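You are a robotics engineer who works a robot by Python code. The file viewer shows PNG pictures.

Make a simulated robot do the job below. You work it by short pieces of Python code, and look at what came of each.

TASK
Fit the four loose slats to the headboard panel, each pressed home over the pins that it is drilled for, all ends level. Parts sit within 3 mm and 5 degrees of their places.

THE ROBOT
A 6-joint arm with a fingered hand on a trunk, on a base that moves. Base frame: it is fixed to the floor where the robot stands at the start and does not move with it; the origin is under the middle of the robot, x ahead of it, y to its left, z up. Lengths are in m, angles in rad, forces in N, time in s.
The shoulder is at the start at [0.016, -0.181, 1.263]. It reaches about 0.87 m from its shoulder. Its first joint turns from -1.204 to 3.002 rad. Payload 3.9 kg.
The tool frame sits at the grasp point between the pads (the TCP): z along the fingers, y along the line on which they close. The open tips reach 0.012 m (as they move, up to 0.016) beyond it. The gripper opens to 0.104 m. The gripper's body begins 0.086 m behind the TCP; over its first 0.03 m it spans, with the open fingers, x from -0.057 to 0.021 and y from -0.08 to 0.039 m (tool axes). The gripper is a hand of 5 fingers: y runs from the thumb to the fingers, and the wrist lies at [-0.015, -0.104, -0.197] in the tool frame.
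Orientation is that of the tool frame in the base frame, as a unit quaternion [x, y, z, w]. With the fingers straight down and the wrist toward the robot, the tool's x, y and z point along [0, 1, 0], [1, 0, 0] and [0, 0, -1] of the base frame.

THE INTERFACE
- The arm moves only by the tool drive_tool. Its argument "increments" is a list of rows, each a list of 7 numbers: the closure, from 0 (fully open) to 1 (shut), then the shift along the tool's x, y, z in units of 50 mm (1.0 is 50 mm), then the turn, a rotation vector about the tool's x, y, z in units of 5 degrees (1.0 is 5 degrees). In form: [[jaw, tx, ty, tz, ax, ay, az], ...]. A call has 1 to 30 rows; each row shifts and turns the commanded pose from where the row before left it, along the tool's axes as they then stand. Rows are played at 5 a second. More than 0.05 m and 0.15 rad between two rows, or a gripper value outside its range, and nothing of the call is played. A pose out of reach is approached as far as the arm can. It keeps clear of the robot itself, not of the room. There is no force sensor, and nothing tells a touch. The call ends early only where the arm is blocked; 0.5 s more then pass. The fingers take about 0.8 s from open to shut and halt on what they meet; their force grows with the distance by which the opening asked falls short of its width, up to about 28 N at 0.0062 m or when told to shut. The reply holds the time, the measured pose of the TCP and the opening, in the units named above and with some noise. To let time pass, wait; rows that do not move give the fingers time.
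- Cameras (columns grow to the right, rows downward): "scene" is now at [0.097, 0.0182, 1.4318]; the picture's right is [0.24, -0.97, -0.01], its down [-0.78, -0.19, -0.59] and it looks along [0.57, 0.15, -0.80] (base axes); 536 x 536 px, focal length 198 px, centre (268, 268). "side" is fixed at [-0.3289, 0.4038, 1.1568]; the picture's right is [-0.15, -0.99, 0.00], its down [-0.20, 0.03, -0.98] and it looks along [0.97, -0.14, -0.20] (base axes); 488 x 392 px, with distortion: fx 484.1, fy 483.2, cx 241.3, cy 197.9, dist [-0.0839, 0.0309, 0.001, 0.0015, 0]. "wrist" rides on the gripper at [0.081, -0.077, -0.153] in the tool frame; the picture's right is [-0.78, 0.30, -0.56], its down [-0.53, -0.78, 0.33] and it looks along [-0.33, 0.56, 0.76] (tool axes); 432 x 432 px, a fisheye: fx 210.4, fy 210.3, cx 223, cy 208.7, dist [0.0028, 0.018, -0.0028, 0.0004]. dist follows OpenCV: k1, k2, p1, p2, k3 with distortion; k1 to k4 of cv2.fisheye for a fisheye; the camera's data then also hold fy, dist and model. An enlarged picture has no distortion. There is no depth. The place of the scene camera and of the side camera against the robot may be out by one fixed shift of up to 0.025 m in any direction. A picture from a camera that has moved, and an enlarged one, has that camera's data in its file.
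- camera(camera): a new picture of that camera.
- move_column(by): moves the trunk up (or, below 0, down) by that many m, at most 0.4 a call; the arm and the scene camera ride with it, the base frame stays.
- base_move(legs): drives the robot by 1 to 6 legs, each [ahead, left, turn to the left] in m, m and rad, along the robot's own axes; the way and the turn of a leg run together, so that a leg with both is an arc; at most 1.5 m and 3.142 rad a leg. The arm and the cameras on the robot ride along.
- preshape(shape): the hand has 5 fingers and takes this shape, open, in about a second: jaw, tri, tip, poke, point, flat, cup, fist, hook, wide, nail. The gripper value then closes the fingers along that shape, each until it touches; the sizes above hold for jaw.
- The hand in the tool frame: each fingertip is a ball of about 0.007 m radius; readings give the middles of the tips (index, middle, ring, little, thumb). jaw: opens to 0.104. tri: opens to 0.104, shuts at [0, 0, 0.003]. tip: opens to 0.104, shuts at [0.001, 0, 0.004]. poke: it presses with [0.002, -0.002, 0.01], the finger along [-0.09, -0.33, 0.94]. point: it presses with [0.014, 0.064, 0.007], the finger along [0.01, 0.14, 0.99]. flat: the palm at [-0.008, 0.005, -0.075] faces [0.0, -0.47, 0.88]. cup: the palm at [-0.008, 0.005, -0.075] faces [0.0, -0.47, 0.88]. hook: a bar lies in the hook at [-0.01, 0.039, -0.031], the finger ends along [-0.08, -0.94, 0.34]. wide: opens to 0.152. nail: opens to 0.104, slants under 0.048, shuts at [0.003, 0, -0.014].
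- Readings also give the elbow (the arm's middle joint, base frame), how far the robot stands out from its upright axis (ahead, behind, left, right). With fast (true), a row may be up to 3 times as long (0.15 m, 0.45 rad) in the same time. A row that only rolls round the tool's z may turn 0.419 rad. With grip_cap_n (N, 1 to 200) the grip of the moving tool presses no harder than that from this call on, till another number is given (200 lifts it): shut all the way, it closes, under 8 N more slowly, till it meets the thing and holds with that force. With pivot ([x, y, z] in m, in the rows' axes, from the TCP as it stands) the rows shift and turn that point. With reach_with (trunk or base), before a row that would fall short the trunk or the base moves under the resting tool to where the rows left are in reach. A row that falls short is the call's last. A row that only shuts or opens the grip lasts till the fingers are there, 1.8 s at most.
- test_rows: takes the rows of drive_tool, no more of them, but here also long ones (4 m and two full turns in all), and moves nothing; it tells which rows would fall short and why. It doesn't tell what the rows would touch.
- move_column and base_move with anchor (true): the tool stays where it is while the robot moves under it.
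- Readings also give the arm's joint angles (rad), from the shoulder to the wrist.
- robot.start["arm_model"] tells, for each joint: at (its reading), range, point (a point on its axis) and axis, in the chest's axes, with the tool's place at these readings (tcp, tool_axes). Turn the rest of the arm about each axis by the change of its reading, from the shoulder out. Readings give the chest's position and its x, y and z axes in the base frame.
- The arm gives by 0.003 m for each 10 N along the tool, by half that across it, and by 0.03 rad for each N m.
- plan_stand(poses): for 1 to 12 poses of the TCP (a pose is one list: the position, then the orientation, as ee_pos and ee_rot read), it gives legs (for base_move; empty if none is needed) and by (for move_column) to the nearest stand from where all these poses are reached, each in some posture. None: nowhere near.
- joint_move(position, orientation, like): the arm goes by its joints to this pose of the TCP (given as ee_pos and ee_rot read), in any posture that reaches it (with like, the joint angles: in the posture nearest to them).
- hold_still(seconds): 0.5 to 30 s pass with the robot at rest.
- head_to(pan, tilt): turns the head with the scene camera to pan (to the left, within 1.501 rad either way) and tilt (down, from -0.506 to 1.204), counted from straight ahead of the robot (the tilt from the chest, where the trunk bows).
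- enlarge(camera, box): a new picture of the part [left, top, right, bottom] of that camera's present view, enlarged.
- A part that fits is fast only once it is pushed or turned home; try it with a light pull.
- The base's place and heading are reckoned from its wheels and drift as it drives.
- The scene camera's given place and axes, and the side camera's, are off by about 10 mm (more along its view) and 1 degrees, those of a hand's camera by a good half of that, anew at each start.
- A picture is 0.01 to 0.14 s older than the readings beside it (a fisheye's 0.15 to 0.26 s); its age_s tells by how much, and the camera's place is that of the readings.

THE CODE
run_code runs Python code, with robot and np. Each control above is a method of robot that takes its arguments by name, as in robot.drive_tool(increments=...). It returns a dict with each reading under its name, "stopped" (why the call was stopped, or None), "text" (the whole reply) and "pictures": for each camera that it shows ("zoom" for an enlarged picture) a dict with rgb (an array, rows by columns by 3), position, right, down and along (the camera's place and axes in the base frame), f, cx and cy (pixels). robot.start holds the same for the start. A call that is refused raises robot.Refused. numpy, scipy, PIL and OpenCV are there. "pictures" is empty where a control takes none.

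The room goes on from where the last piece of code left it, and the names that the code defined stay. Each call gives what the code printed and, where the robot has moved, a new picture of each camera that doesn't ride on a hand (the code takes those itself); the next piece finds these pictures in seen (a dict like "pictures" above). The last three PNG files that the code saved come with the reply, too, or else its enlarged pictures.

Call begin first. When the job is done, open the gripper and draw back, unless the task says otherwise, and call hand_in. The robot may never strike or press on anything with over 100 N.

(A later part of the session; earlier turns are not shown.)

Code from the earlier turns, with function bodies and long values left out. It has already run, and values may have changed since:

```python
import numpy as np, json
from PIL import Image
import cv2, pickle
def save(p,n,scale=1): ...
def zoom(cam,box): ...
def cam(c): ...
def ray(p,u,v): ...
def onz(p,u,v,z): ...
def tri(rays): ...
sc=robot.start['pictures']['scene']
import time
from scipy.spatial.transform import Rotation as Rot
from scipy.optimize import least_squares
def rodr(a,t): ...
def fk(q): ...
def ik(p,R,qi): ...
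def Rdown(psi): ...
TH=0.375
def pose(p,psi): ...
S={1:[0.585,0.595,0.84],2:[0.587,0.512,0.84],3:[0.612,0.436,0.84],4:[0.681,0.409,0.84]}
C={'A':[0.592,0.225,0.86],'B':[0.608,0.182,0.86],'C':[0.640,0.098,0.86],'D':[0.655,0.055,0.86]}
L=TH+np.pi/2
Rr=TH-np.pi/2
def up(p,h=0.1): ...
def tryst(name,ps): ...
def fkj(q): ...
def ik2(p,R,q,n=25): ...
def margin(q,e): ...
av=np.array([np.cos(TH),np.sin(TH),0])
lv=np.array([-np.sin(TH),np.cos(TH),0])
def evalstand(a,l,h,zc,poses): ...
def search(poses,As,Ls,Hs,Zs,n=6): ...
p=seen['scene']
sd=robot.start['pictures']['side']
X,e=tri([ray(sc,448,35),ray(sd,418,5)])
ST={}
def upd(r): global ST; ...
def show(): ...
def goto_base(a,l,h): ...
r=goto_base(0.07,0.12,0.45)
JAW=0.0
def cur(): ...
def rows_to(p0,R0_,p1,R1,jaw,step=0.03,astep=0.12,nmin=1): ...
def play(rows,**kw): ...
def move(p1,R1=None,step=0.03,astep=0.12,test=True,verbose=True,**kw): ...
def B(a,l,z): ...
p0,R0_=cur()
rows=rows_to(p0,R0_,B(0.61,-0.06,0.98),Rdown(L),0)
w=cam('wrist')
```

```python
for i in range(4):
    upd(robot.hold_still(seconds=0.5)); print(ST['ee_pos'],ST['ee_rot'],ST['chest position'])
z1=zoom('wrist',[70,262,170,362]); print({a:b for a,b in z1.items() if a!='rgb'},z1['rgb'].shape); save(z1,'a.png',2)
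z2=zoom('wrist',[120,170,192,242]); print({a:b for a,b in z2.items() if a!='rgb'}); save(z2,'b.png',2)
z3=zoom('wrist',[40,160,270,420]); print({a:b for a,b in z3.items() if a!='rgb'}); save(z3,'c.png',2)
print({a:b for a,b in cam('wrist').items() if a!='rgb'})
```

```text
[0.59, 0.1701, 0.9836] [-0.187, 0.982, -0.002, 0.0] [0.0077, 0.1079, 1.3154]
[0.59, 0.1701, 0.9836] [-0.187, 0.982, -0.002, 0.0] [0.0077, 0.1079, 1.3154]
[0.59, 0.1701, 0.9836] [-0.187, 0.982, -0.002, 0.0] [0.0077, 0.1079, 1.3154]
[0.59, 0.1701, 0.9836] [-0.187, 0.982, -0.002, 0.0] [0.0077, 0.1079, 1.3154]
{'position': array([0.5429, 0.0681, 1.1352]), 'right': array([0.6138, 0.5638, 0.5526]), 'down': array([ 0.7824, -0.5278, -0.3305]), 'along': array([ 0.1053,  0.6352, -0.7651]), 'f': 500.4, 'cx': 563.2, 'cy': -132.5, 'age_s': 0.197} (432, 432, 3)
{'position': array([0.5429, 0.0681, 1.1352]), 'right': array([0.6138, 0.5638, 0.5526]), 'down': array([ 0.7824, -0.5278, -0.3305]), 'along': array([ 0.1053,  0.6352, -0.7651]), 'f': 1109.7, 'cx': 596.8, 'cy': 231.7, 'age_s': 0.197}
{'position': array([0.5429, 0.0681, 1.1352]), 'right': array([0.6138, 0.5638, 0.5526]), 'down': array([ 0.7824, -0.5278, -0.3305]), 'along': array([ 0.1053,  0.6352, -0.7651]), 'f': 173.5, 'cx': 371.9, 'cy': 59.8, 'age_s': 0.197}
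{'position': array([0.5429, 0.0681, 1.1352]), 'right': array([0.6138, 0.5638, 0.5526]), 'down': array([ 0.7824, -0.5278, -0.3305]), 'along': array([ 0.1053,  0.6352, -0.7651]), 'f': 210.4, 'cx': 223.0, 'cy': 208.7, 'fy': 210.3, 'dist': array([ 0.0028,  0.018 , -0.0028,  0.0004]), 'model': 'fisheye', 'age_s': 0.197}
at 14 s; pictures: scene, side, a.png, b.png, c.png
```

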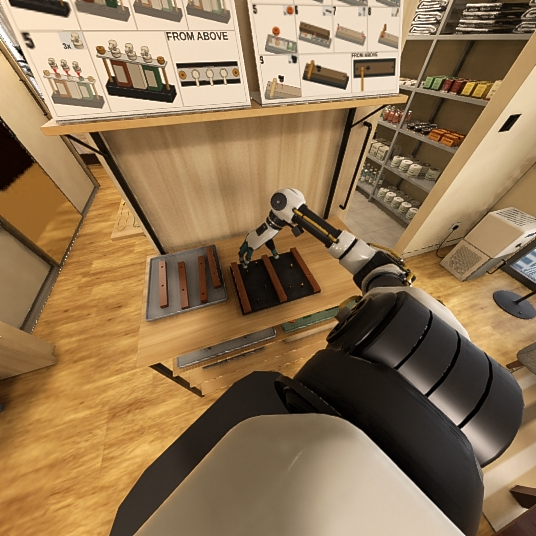

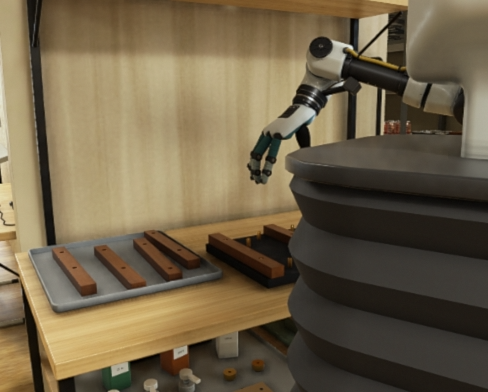

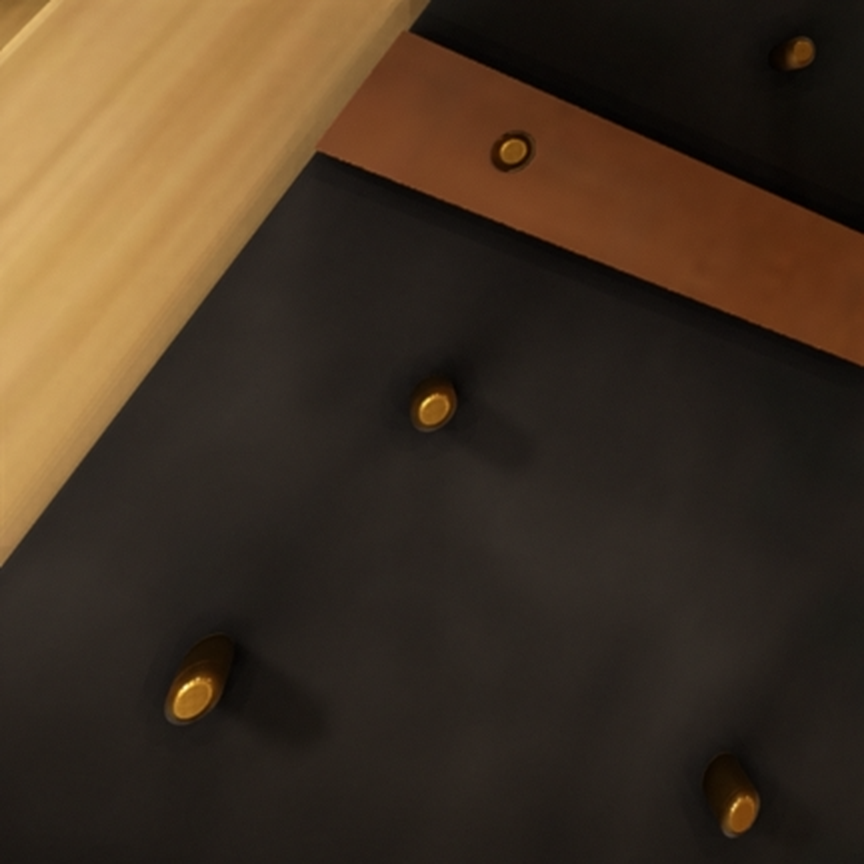

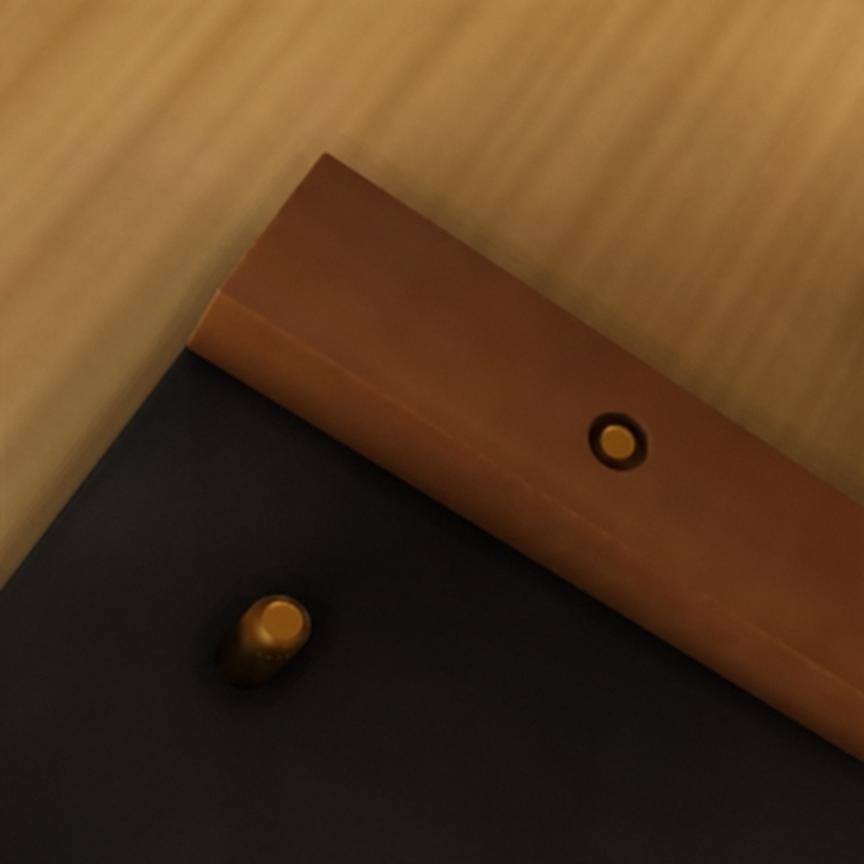

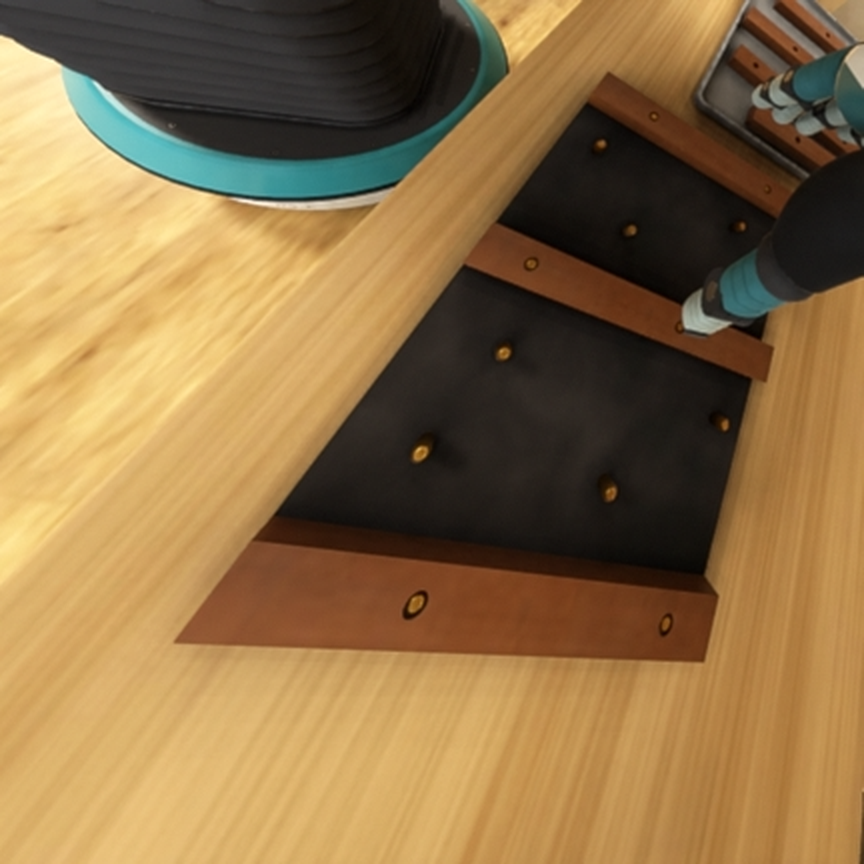

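```python
from scipy import ndimage as ndi
from PIL import ImageDraw
CAL={'wrist':np.zeros(6),'scene':np.zeros(6),'side':np.zeros(6)}
def pose_given(p):
    R=np.c_[p['right'],p['down'],p['along']]; U,_,Vt=np.linalg.svd(R)
    return np.array(p['position'],float),U@Vt
def corr(o,R,d): return o+R@d[:3],R@Rot.from_rotvec(d[3:]).as_matrix()
def cpose(p,c='wrist'): return corr(*pose_given(p),CAL[c])
def projc(p,Xc):
    Xc=np.atleast_2d(Xc)
    if p.get('model')=='fisheye':
        r=np.hypot(Xc[:,0],Xc[:,1]);th=np.arctan2(r,Xc[:,2]);k=p['dist']
        td=th*(1+k[0]*th**2+k[1]*th**4+k[2]*th**6+k[3]*th**8);s=td/np.maximum(r,1e-9)
        return np.c_[p['f']*Xc[:,0]*s+p['cx'],p['fy']*Xc[:,1]*s+p['cy']]
    x=Xc[:,0]/Xc[:,2];y=Xc[:,1]/Xc[:,2]
    if p.get('model')=='radial':
        k=p['dist'];r2=x*x+y*y;g=1+k[0]*r2+k[1]*r2*r2;x,y=x*g,y*g
    return np.c_[p['f']*x+p['cx'],p.get('fy',p['f'])*y+p['cy']]
def proj(p,X,c='wrist'):
    o,R=cpose(p,c); return projc(p,(np.atleast_2d(X)-o)@R)
def rectify(p,X,half,res,c='wrist',e1=None,e2=None,half2=None):
    # picture up = e1 (bench ahead), picture right = e2 (bench right)
    e1=av if e1 is None else e1; e2=-lv if e2 is None else e2
    half2=half if half2 is None else half2
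    n=int(round(2*half/res))+1; m=int(round(2*half2/res))+1
    g=(np.arange(n)-(n-1)/2)*res; h=(np.arange(m)-(m-1)/2)*res
    P=np.array(X)[None,None]-g[:,None,None]*e1+h[None,:,None]*e2
    uv=proj(p,P.reshape(-1,3),c).reshape(n,m,2).astype(np.float32)-0.5
    return cv2.remap(p['rgb'],uv[...,0],uv[...,1],cv2.INTER_CUBIC,borderValue=(0,0,255)),P
def zoom_at(base,X,c='wrist',size=72):
    u,v=proj(base,X,c)[0]; H,W=base['rgb'].shape[:2]
    if not(6<u<W-6 and 6<v<H-6): return None
    if c=='wrist' and np.hypot(u-base['cx'],v-base['cy'])>235: return None
    l=int(np.clip(round(u-size/2),0,W-size));t=int(np.clip(round(v-size/2),0,H-size))
    return zoom(c,[l,t,l+size,t+size])
def circ(img,radii,res,sign=1,search=None):
    g=np.log(img.astype(float)[...,0]*0.6+img.astype(float)[...,1]*0.4+25)
    gx=ndi.gaussian_filter(g,1.5,order=(0,1));gy=ndi.gaussian_filter(g,1.5,order=(1,0))
    m=np.hypot(gx,gy); w=1/(m+0.02); gx=(gx*w).astype(np.float32);gy=(gy*w).astype(np.float32)
    best=None;n=img.shape[0]
    yy,xx=np.mgrid[:n,:n]-(n-1)/2
    for r in radii:
        rp=r/res;k=int(rp+4);y,x=np.mgrid[-k:k+1,-k:k+1];d=np.hypot(x,y)+1e-6
        ring=np.exp(-0.5*((d-rp)/0.8)**2);ring/=ring.sum()
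        s=-sign*(cv2.filter2D(gx,-1,(ring*x/d).astype(np.float32))+cv2.filter2D(gy,-1,(ring*y/d).astype(np.float32)))
        if search: s=np.where(np.hypot(xx,yy)*res<search,s,-1)
        i,j=np.unravel_index(np.argmax(s[2:-2,2:-2]),(n-4,n-4));i+=2;j+=2
        if best is None or s[i,j]>best[0]:
            def sub(a,b,c): 
                dd=a-2*b+c; return 0 if abs(dd)<1e-9 else float(np.clip(0.5*(a-c)/dd,-.5,.5))
            best=(float(s[i,j]),i+sub(*s[i-1:i+2,j]),j+sub(*s[i,j-1:j+2]),r)
    return best
def detect(zp,X,kind,half=0.012,res=0.0001,c='wrist',search=0.006,e1=None,e2=None):
    img,P=rectify(zp,X,half,res,c,e1,e2)
    sc_,i,j,r=circ(img,np.arange(0.0019,0.0027,0.0001) if kind=='pin' else np.arange(0.0038,0.0049,0.0001),res,1 if kind=='pin' else -1,search)
    Y=P[0,0]+i*(P[1,0]-P[0,0])+j*(P[0,1]-P[0,0])
    o,R=cpose(zp,c); dc=R.T@(Y-o); dc/=np.linalg.norm(dc)
    im=Image.fromarray(img);d=ImageDraw.Draw(im);rp=r/res
    d.ellipse([j-rp,i-rp,j+rp,i+rp],outline=(0,255,0))
    return dict(Y=Y,dc=dc,score=sc_,r=r,im=im,given=pose_given(zp))
def sheet(items,name,cols=7,sz=160):
    rows=(len(items)+cols-1)//cols; S_=Image.new('RGB',(cols*sz,rows*sz))
    for k,(t,im) in enumerate(items):
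        im=im.resize((sz,sz),Image.LANCZOS); ImageDraw.Draw(im).text((2,2),t,fill=(255,255,255)); S_.paste(im,((k%cols)*sz,(k//cols)*sz))
    S_.save(name)
w=cam('wrist')
F0={'An':(283,445),'Af':(443,541),'Bn':(317,541),'Cn':(212,644),'Cf':(424,721),'Dn':(169,701),'Df':(322,758),'Ln':(338,411),'Lf':(475,498),'Mn':(223,568),'Mf':(378,641),'Rn':(196,785),'Rf':(382,829)}
F={k:onz(w,u/2,v/2,0.87) for k,(u,v) in F0.items()}
F['Bf']=F['Bn']+0.124*av
for k,X in F.items(): print(k,round(X@av,4),round(X@lv,4))
items=[];t=time.time()
for k,X in F.items():
    zp=zoom_at(w,X)
    if zp is None: continue
    d=detect(zp,X,'pin'); items.append(('%s %.2f %.1f'%(k,d['score'],d['r']*1e3),d['im']))
print(time.time()-t)
sheet(items,'a.png',cols=5,sz=220)
```

```text
An 0.5432 -0.037
Af 0.6786 -0.0394
Bn 0.5919 -0.0819
Cn 0.5592 -0.1701
Cf 0.7125 -0.1711
Dn 0.5493 -0.2139
Df 0.6494 -0.2151
Ln 0.5648 0.0069
Lf 0.6941 0.0062
Mn 0.5462 -0.1255
Mf 0.657 -0.126
Rn 0.5815 -0.2591
Rf 0.7105 -0.2605
Bf 0.7159 -0.0819
21.96587324142456
at 14 s; pictures: a.png
```

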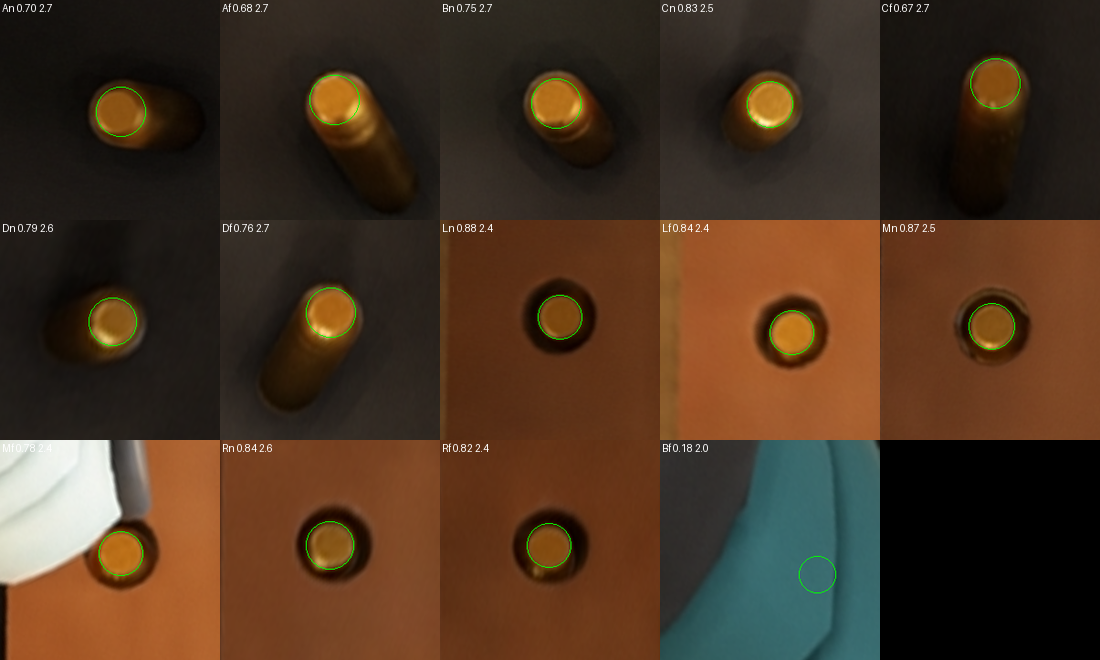

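```python
def detect(zp,X,kind,half=0.012,res=0.0001,c='wrist',search=0.006,e1=None,e2=None):
    img,P=rectify(zp,X,half,res,c,e1,e2)
    sc_,i,j,r=circ(img,np.array([0.0023,0.0024,0.0025]) if kind=='pin' else np.arange(0.0038,0.0045,0.0001),res,1 if kind=='pin' else -1,search)
    Y=P[0,0]+i*(P[1,0]-P[0,0])+j*(P[0,1]-P[0,0])
    o,R=cpose(zp,c); dc=R.T@(Y-o); dc/=np.linalg.norm(dc)
    im=Image.fromarray(img);d=ImageDraw.Draw(im);rp=r/res
    d.ellipse([j-rp,i-rp,j+rp,i+rp],outline=(0,255,0))
    return dict(Y=Y,dc=dc,score=sc_,r=r,im=im,given=pose_given(zp),zp=zp,kind=kind)
OBS=[]
def survey(F,keys=None,kind='pin',tag='',half=0.014,search=0.009,store=None):
    w=cam('wrist'); out={}
    for k in (keys or F):
        zp=zoom_at(w,F[k])
        if zp is None: continue
        d=detect(zp,F[k],kind,half=half,search=search); d['key']=k; d['tag']=tag; d['tool']=cur(); out[k]=d
        if store is not None: store.append(d)
    return out
def reach_ok(p1,R1):
    p0,R0_=cur(); t=robot.test_rows(increments=rows_to(p0,R0_,np.array(p1),R1,JAW,0.05,0.14)[:30])['text']
    ok=t.startswith('every row is in reach')
    if not ok: print(t)
    return ok
def Rt(psi,rx=0,ry=0): return Rdown(psi)@Rot.from_rotvec([rx,ry,0]).as_matrix()
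items=[]
views=[(None,None),(B(0.68,-0.13,0.94),Rt(L)),(B(0.62,0.02,0.95),Rt(L)),(B(0.64,-0.13,0.96),Rt(L-0.7))]
for n,(p1,R1) in enumerate(views):
    if p1 is not None:
        if not reach_ok(p1,R1): continue
        move(p1,R1); upd(robot.hold_still(seconds=0.6))
    o=survey(F,tag=n,store=OBS)
    items+=[('%d %s %.2f'%(n,k,d['score']),d['im']) for k,d in o.items()]
sheet(items,'a.png',cols=10,sz=130)
```

```text
err mm [ 0.6 -1.3 -1.8] deg [0.   0.   0.19] q [0.494, 0.819, 0.0, 1.199, 1.356, -1.655, -1.319]
err mm [ 0.  -2.4  1.5] deg [ 0.3   0.29 -0.04] q [0.325, 0.62, 0.0, 1.728, 1.21, -1.641, -0.894]
err mm [ 0.2 -0.3 -0.9] deg [ 0.09 -0.13 -0.27] q [-0.255, 1.326, 0.0, 1.841, 1.408, -0.75, -0.244]
at 20 s; pictures: scene, side, a.png
```

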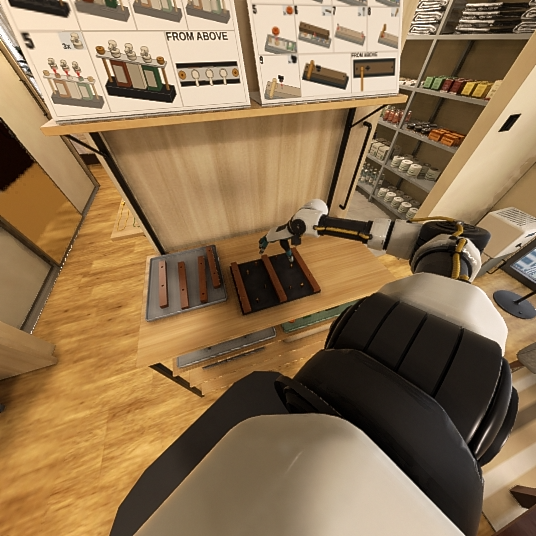

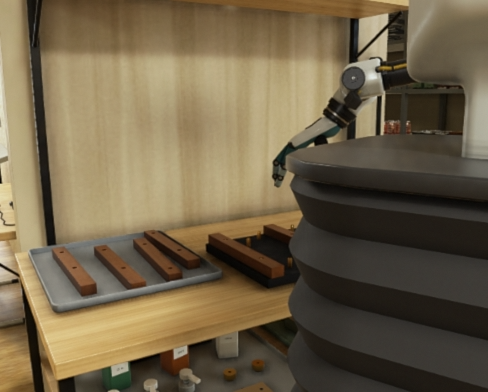

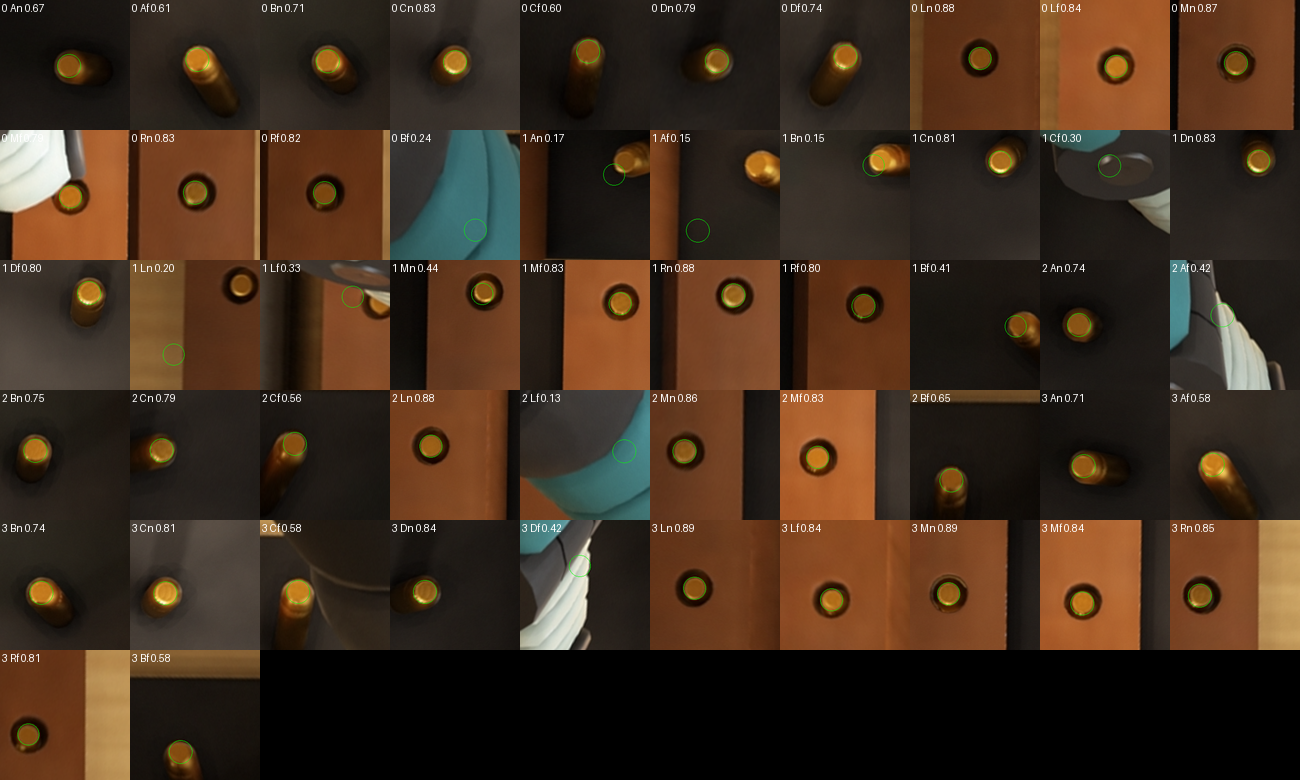

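```python
def bundle(OBS,F,thr=0.55,fixcal=False,verbose=True):
    ob=[d for d in OBS if d['score']>thr]
    keys=[k for k in F if sum(d['key']==k for d in ob)>=2]; ob=[d for d in ob if d['key'] in keys]
    def resid(x):
        c=CAL['wrist'] if fixcal else x[:6]; out=[]
        for d in ob:
            X=x[6+3*keys.index(d['key']):][:3]; o,R=corr(*d['given'],c); dw=R@d['dc']
            v=X-o; out.append(v-dw*(v@dw))
        return np.array(out)*1000
    def f(x): return np.r_[resid(x).ravel(),x[:3]/0.006*0.2,x[3:6]/0.012*0.2]
    x0=np.r_[CAL['wrist'],np.concatenate([F[k] for k in keys])]
    s=least_squares(f,x0,loss='soft_l1',f_scale=0.3,x_scale=0.001)
    r=resid(s.x)
    if verbose:
        print('cal mm',s.x[:3]*1000,'deg',np.degrees(s.x[3:6]),'rms',np.sqrt((r**2).sum(1).mean()),'n',len(ob))
        for t in sorted(set(d['tag'] for d in ob),key=str):
            m=[i for i,d in enumerate(ob) if d['tag']==t]; print(' view',t,len(m),'mean',np.round(r[m].mean(0),2),'rms %.2f'%np.sqrt((r[m]**2).sum(1).mean()))
    return s.x[:6],{k:s.x[6+3*i:][:3] for i,k in enumerate(keys)}
c,Fn=bundle(OBS,F); CAL['wrist']=c; F.update(Fn)
def pr(F):
    for k,X in F.items(): print(k,'a %.4f l %.4f z %.4f'%(X@av,X@lv,X[2]))
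pr(F)
items=[]
views=[(B(0.60,-0.10,0.96),Rt(L-1.5)),(B(0.60,-0.12,0.97),Rt(L-2.4)),(B(0.62,-0.10,0.96),Rt(L-0.3,0.35,0)),(B(0.62,-0.10,0.96),Rt(L-0.3,0,0.35)),(B(0.62,-0.10,0.96),Rt(L-0.3,-0.3,-0.2))]
for n,(p1,R1) in enumerate(views):
    if not reach_ok(p1,R1): continue
    move(p1,R1); upd(robot.hold_still(seconds=0.6))
    o=survey(F,tag=n+4,store=OBS)
    items+=[('%d %s %.2f'%(n+4,k,d['score']),d['im']) for k,d in o.items()]
sheet(items,'a.png',cols=10,sz=130)
c,Fn=bundle(OBS,F); CAL['wrist']=c; F.update(Fn); pr(F)
```

```text
cal mm [ 6.4868 -0.7302  2.6118] deg [ 0.3526  0.5348 -0.2152] rms 0.12131202937290651 n 40
 view 0 13 mean [-0.03  0.    0.01] rms 0.09
 view 1 6 mean [0.02 0.01 0.01] rms 0.11
 view 2 8 mean [ 0.03 -0.01 -0.  ] rms 0.17
 view 3 13 mean [-0.   -0.   -0.01] rms 0.11
An a 0.5513 l -0.0226 z 0.8489
Af a 0.6990 l -0.0253 z 0.8526
Bn a 0.6059 l -0.0710 z 0.8485
Cn a 0.5700 l -0.1665 z 0.8494
Cf a 0.7392 l -0.1679 z 0.8500
Dn a 0.5597 l -0.2143 z 0.8496
Df a 0.6697 l -0.2155 z 0.8486
Ln a 0.5767 l 0.0254 z 0.8492
Lf a 0.7124 l 0.0204 z 0.8559
Mn a 0.5555 l -0.1185 z 0.8494
Mf a 0.6753 l -0.1196 z 0.8497
Rn a 0.5943 l -0.2627 z 0.8495
Rf a 0.7334 l -0.2635 z 0.8510
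Bf a 0.7369 l -0.0722 z 0.8478
would fall short: row 2, 3, 4, 5, 6 (row 2: the arm can't take that pose from this posture; short by 0.006 m and 0.105 rad; another posture of the arm reaches the last pose; with reach_with the robot looks for a place from which the rows are in reach)
fingertips at the last pose, as now bent (base frame): [[0.644, 0.158, 0.956], [0.653, 0.143, 0.955], [0.66, 0.128, 0.959], [0.665, 0.114, 0.978], [0.541, 0.103, 0.956]]
would fall short: row 2, 3, 5 (row 2: the arm can't take that pose from this posture; short by 0.003 m and 0.07 rad; another posture of the arm reaches the last pose; with reach_with the robot looks for a place from which the rows are in reach)
fingertips at the last pose, as now bent (base frame): [[0.657, 0.089, 0.966], [0.65, 0.073, 0.965], [0.643, 0.058, 0.969], [0.634, 0.046, 0.988], [0.549, 0.135, 0.967]]
err mm [ 1.1  1.  -0.5] deg [-0.1  -0.28  0.06] q [0.265, 0.77, 0.0, 1.765, 1.0, -1.735, -0.644]
err mm [ 0.2 -1.2 -0.5] deg [ 0.15  0.23 -0.14] q [0.326, 0.913, 0.0, 1.41, 1.587, -1.623, -0.749]
err mm [ 0.5 -0.   0.5] deg [-0.19 -0.13 -0.14] q [-0.468, 1.576, 0.0, 1.744, 2.597, -0.431, -1.6]
cal mm [ 0.9895  2.8387 11.7303] deg [ 0.2813  0.4192 -0.2312] rms 0.47655705399973036 n 67
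 view 0 13 mean [-0.06  0.15  0.03] rms 0.26
 view 1 6 mean [-0.03  0.02  0.02] rms 0.14
 view 2 8 mean [-0.01  0.08 -0.01] rms 0.35
 view 3 13 mean [-0.11  0.23  0.02] rms 0.35
 view 6 10 mean [-0.08 -0.09 -0.09] rms 0.29
 view 7 9 mean [ 0.16 -0.58 -0.08] rms 0.75
 view 8 8 mean [0.45 0.   0.2 ] rms 0.85
An a 0.5517 l -0.0226 z 0.8383
Af a 0.7003 l -0.0248 z 0.8395
Bn a 0.6070 l -0.0703 z 0.8337
Cn a 0.5704 l -0.1663 z 0.8384
Cf a 0.7402 l -0.1681 z 0.8379
Dn a 0.5600 l -0.2142 z 0.8384
Df a 0.6701 l -0.2153 z 0.8375
Ln a 0.5770 l 0.0253 z 0.8388
Lf a 0.7153 l 0.0228 z 0.8400
Mn a 0.5558 l -0.1182 z 0.8389
Mf a 0.6757 l -0.1194 z 0.8384
Rn a 0.5946 l -0.2627 z 0.8383
Rf a 0.7342 l -0.2636 z 0.8392
Bf a 0.7390 l -0.0719 z 0.8343
at 27 s; pictures: scene, side, a.png
```

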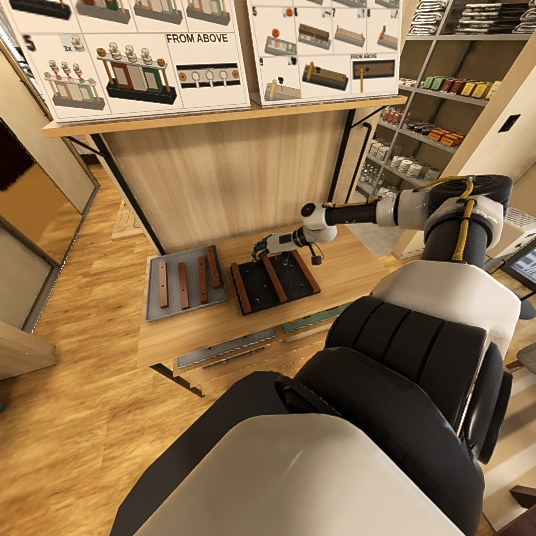

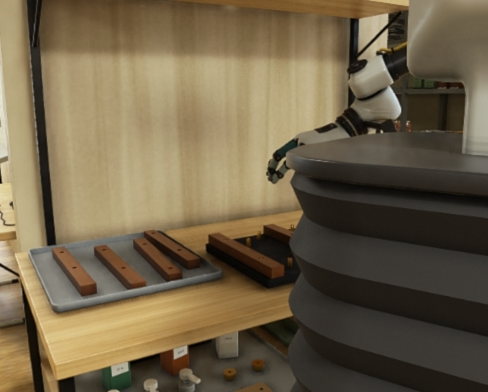

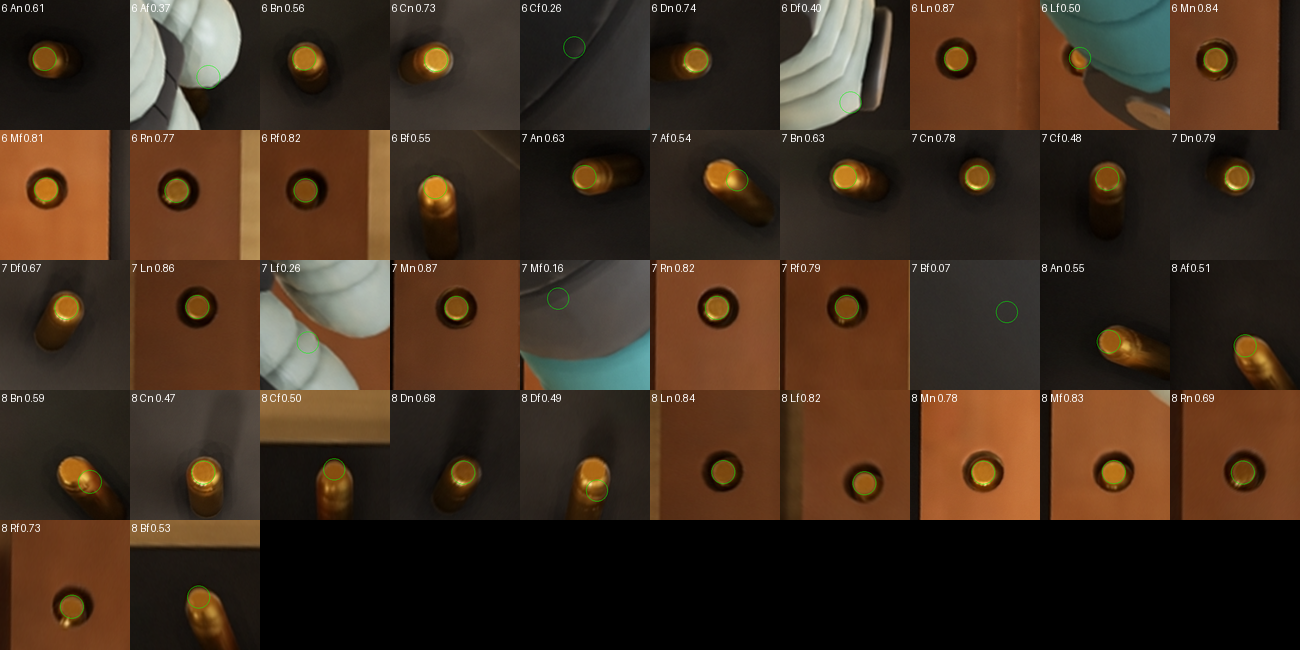

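```python
def redetect(OBS,F,search=0.0018):
    for d in OBS:
        n=detect(d['zp'],F[d['key']],d['kind'],half=0.008,search=search); d.update(n)
zm=np.median([F[k][2] for k in F])
for it in range(2):
    redetect(OBS,F,0.002)
    c,Fn=bundle(OBS,F,thr=0.55); CAL['wrist']=c; F.update(Fn)
pr(F)
w=cam('wrist'); p,R=cur()
tips=np.array(ST['fingertips'])@R.T+p
items=[]
for k in (0,4):
    zp=zoom_at(w,tips[k]); im=Image.fromarray(zp['rgb']); d=ImageDraw.Draw(im)
    for cal,col in ((CAL['wrist'].copy(),(0,255,0)),(np.zeros(6),(255,0,0))):
        o,Rc=corr(*pose_given(zp),cal)
        for T in tips:
            v=(T-o)/np.linalg.norm(T-o); e1=np.cross(v,[0,0,1.]);e1/=np.linalg.norm(e1);e2=np.cross(v,e1)
            pts=np.array([T+0.007*(np.cos(a)*e1+np.sin(a)*e2) for a in np.linspace(0,2*np.pi,40)])
            d.line([tuple(x) for x in projc(zp,(pts-o)@Rc)],fill=col)
    items.append((str(k),im))
sheet(items,'a.png',cols=2,sz=600)
```

```text
cal mm [ 0.9023  2.8913 11.3276] deg [ 0.3368  0.4869 -0.2726] rms 0.5291798348221084 n 64
 view 0 10 mean [-0.03  0.14  0.04] rms 0.22
 view 1 11 mean [-0.11 -0.01  0.03] rms 0.24
 view 2 7 mean [-0.04  0.13 -0.01] rms 0.26
 view 3 10 mean [-0.11  0.32  0.01] rms 0.40
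 view 6 9 mean [-0.02 -0.07 -0.05] rms 0.18
 view 7 9 mean [ 0.08 -0.56 -0.07] rms 0.60
 view 8 8 mean [0.45 0.05 0.17] rms 1.19
cal mm [ 1.0897  3.0094 11.2066] deg [ 0.3526  0.4692 -0.2585] rms 0.37636320706919774 n 64
 view 0 10 mean [-0.04  0.14  0.05] rms 0.23
 view 1 11 mean [-0.12  0.02  0.04] rms 0.21
 view 2 7 mean [-0.    0.16  0.  ] rms 0.25
 view 3 10 mean [-0.09  0.34  0.01] rms 0.41
 view 6 10 mean [-0.01 -0.1  -0.05] rms 0.20
 view 7 9 mean [ 0.07 -0.5  -0.04] rms 0.54
 view 8 7 mean [ 0.47 -0.25 -0.02] rms 0.64
An a 0.5519 l -0.0222 z 0.8382
Af a 0.7003 l -0.0248 z 0.8395
Bn a 0.6066 l -0.0703 z 0.8381
Cn a 0.5706 l -0.1665 z 0.8385
Cf a 0.7402 l -0.1681 z 0.8379
Dn a 0.5602 l -0.2144 z 0.8383
Df a 0.6705 l -0.2153 z 0.8375
Ln a 0.5772 l 0.0258 z 0.8382
Lf a 0.7174 l 0.0245 z 0.8379
Mn a 0.5560 l -0.1183 z 0.8385
Mf a 0.6761 l -0.1194 z 0.8385
Rn a 0.5949 l -0.2629 z 0.8383
Rf a 0.7351 l -0.2639 z 0.8388
Bf a 0.7372 l -0.0717 z 0.8381
at 27 s; pictures: a.png
```

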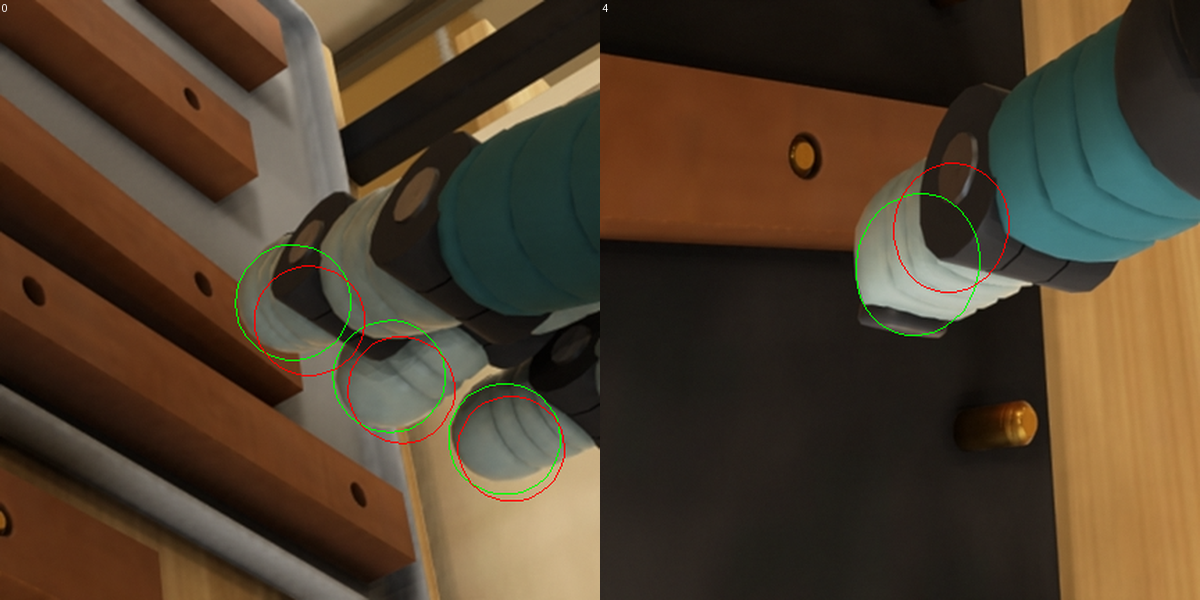

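```python
def movec(p1,R1=None,tol=0.0004,n=3,**kw):
    if R1 is None: R1=cur()[1]
    move(p1,R1,verbose=False,**kw)
    for i in range(n):
        p,R=cur()
        if np.linalg.norm(p-p1)<tol and np.linalg.norm(Rot.from_matrix(R@R1.T).as_rotvec())<0.003: break
        move(p1,R1,verbose=False)
    p,R=cur(); print('err mm',np.round((p-p1)*1000,1),'deg',np.round(np.degrees(Rot.from_matrix(R@R1.T).as_rotvec()),2),'q',ST['joint angles'])
def grid(img,X,half,res,half2=None,stepm=0.005,scale=1):
    half2=half if half2 is None else half2
    im=Image.fromarray(img); d=ImageDraw.Draw(im); a0,l0=X@av,X@lv
    for a in np.arange(np.ceil((a0-half)/stepm),(a0+half)/stepm)*stepm:
        y=(a0+half-a)/res; d.line([0,y,8,y],fill=(0,255,0)); d.text((10,y-5),'%.3f'%a,fill=(0,255,0))
    for l in np.arange(np.ceil((l0-half2)/stepm/2),(l0+half2)/stepm/2)*stepm*2:
        x=(l0+half2-l)/res; d.line([x,0,x,8],fill=(0,255,0)); d.text((x-15,10),'%.3f'%l,fill=(0,255,0))
    return im
p1,R1=B(0.68,-0.05,0.93),Rt(L)
if reach_ok(p1,R1): movec(p1,R1)
upd(robot.hold_still(seconds=0.5))
o=survey(F,tag=9,store=OBS,half=0.008,search=0.003)
sheet([('%s %.2f'%(k,d['score']),d['im']) for k,d in o.items()],'b.png',cols=7,sz=160)
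w=cam('wrist'); items=[]
for X in (B(0.525,-0.118,0.839),B(0.765,-0.12,0.839),B(0.525,0.026,0.839),B(0.765,-0.264,0.839)):
    zp=zoom_at(w,X)
    if zp is None: continue
    img,_=rectify(zp,X,0.025,0.0001); items.append(('',grid(img,X,0.025,0.0001)))
sheet(items,'a.png',cols=2,sz=501)
```

```text
err mm [-0.2  0.9  0.6] deg [ 0.09 -0.45  0.41] q [0.497, 0.66, 0.0, 1.319, 1.213, -1.639, -1.197]
at 31 s; pictures: scene, side, b.png, a.png
```

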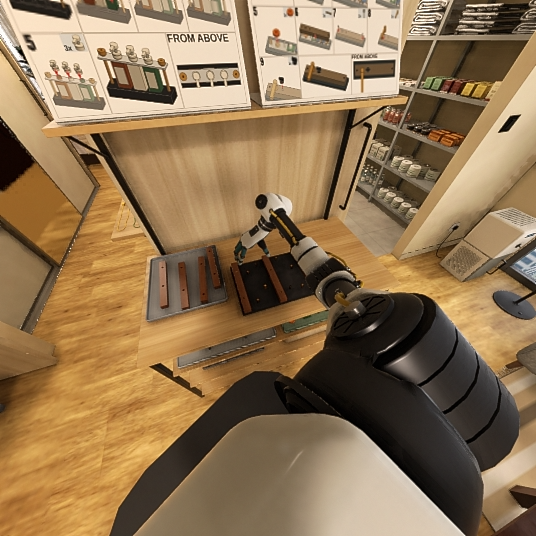

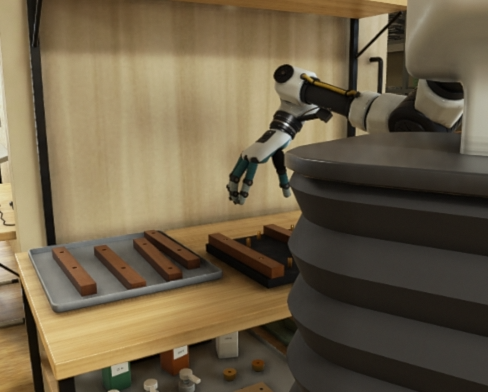

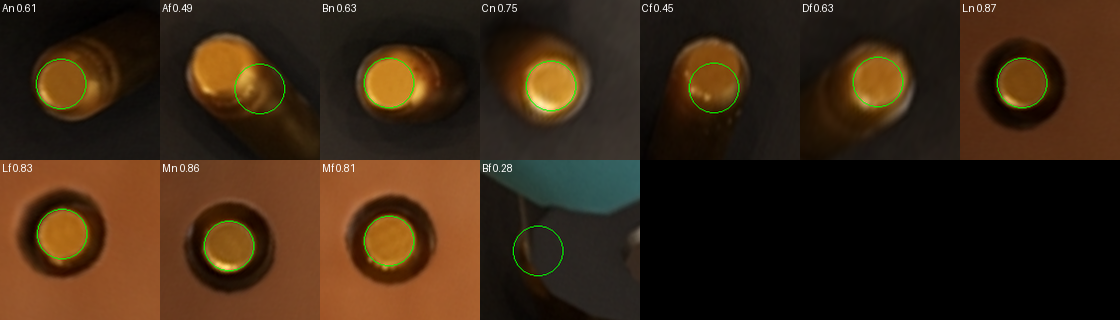

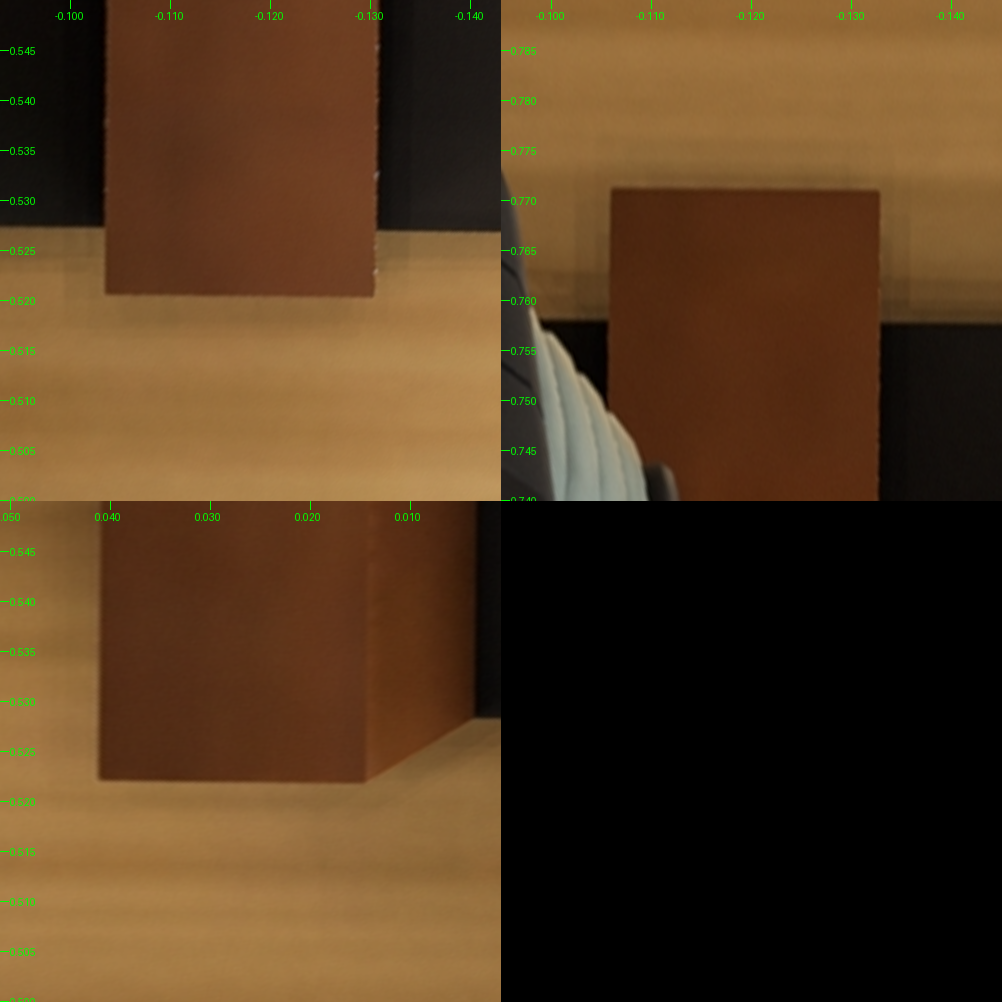

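```python
PM={}
for nm,v,(u1,u2) in [('L',0.144,(0.055,0.195)),('A',0.096,(0.030,0.180)),('B',0.048,(0.085,0.215)),('M',0,(0.035,0.155)),('C',-0.048,(0.050,0.220)),('D',-0.096,(0.040,0.150)),('R',-0.144,(0.075,0.215))]:
    PM[nm+'n']=np.array([u1-0.125,v,0]); PM[nm+'f']=np.array([u2-0.125,v,0])
def Rz(t): return rodr(np.array([0,0,1.]),t)
def fitpanel(ob,x0,tilt=True,model=None,wt=0.2):
    model=model or PM
    # x = position, yaw, two tilts
    def PR(x): return x[:3],Rot.from_rotvec([x[4],x[5],0]).as_matrix()@Rz(x[3])
    def resid(x):
        t,R=PR(x);out=[]
        for d in ob:
            o,Rc=corr(*d['given'],CAL['wrist']);dw=Rc@d['dc'];X=t+R@model[d['key']]
            Y=o+dw*((X-o)@R[:,2])/(dw@R[:,2]); out.append((R.T@(Y-X))[:2])
        return np.array(out)*1000
    W=np.array([1.0 if d['key'][0] in 'LMR' else 0.4 for d in ob])[:,None]
    s=least_squares(lambda x:np.r_[(resid(x)*W).ravel(),x[4:6]*(wt/0.01 if tilt else 1e4)],x0,loss='soft_l1',f_scale=0.15,x_scale=0.001)
    return s.x,PR(s.x),resid(s.x)
xP=np.r_[B(0.646,-0.119,0.8383),TH-0.009,0,0]
allr={k:[] for k in PM}
for t in sorted(set(d['tag'] for d in OBS)):
    ob=[d for d in OBS if d['tag']==t and d['score']>0.58]
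    x,_,r=fitpanel(ob,xP)
    print(t,len(ob),'a %.4f l %.4f z %.4f'%(x[:3]@av,x[:3]@lv,x[2]),'yaw %.2f tilt'%np.degrees(x[3]-TH),np.round(np.degrees(x[4:]),2),'rms %.2f'%np.sqrt((r**2).sum(1).mean()))
    for d,e in zip(ob,r): allr[d['key']].append(e)
for k,v in allr.items(): print(k,len(v),np.round(np.median(v,0),2) if v else None,np.round(np.std(v,0),2) if v else None)
```

```text
0 9 a 0.6460 l -0.1192 z 0.8384 yaw -0.44 tilt [-0.18 -0.1 ] rms 0.10
1 10 a 0.6462 l -0.1192 z 0.8386 yaw -0.52 tilt [-0.06 -0.09] rms 0.15
2 6 a 0.6460 l -0.1191 z 0.8389 yaw -0.43 tilt [ 0.07 -0.08] rms 0.12
3 9 a 0.6459 l -0.1195 z 0.8387 yaw -0.44 tilt [-0.02 -0.08] rms 0.06
6 8 a 0.6460 l -0.1189 z 0.8392 yaw -0.53 tilt [-0.07 -0.07] rms 0.05
7 9 a 0.6461 l -0.1184 z 0.8389 yaw -0.45 tilt [-0.1  -0.06] rms 0.11
8 7 a 0.6452 l -0.1187 z 0.8392 yaw -0.46 tilt [-0.1  -0.01] rms 0.10
9 8 a 0.6456 l -0.1181 z 0.8396 yaw -0.58 tilt [0.02 0.07] rms 0.10
Ln 8 [-0.    0.01] [0.04 0.05]
Lf 4 [-0.02 -0.04] [0.03 0.03]
An 7 [0.08 0.03] [0.1  0.09]
Af 0 None None
Bn 4 [0.05 0.11] [0.11 0.1 ]
Bf 0 None None
Mn 8 [ 0.   -0.02] [0.05 0.03]
Mf 7 [ 0.01 -0.04] [0.1  0.05]
Cn 7 [-0.    0.01] [0.04 0.04]
Cf 0 None None
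Dn 6 [-0.01  0.05] [0.03 0.03]
Df 3 [-0.21  0.02] [0.13 0.06]
Rn 6 [-0.04  0.03] [0.03 0.03]
Rf 6 [0.06 0.01] [0.02 0.05]
at 31 s; pictures: none, as the robot has not moved
```

```python
xP=np.r_[B(0.646,-0.119,0.8388),TH-np.radians(0.47),0,0]
move(B(0.62,-0.05,0.97),Rt(L-0.3))
r=goto_base(0.09,0.24,0.76); show()
upd(robot.head_to(pan=-0.6,tilt=0.85))
p1,R1=B(0.74,0.24,0.94),Rt(L)
if reach_ok(p1,R1): move(p1,R1)
upd(robot.hold_still(seconds=0.5))
w=cam('wrist'); save(w,'a.png',2)
X=B(0.77,0.25,0.822)
img,_=rectify(w,X,0.18,0.0004); grid(img,X,0.18,0.0004,stepm=0.02).save('b.png')
```

```text
err mm [-1.  -0.6  0.3] deg [-0.23  0.11  0.29] q [0.103, 0.955, 0.0, 1.848, 1.36, -1.297, -0.614]
{'time': 34.3, 'ee_pos': [0.5214, 0.4847, 0.9695], 'ee_rot': [-0.2, 0.98, -0.004, -0.002], 'opening': 0.1038, 'joint angles': [0.105, 0.953, 0.0, 1.845, 1.358, -1.302, -0.616], 'robot x, y, heading': [-0.0073, 0.2546, 1.13], 'chest position': [-0.0125, 0.2296, 1.319]}
err mm [ 1.1 -1.2  1.3] deg [-0.18  0.32  0.3 ] q [0.354, 0.815, 0.0, 1.424, 1.293, -1.421, -0.904]
at 37 s; pictures: scene, side, a.png, b.png
```

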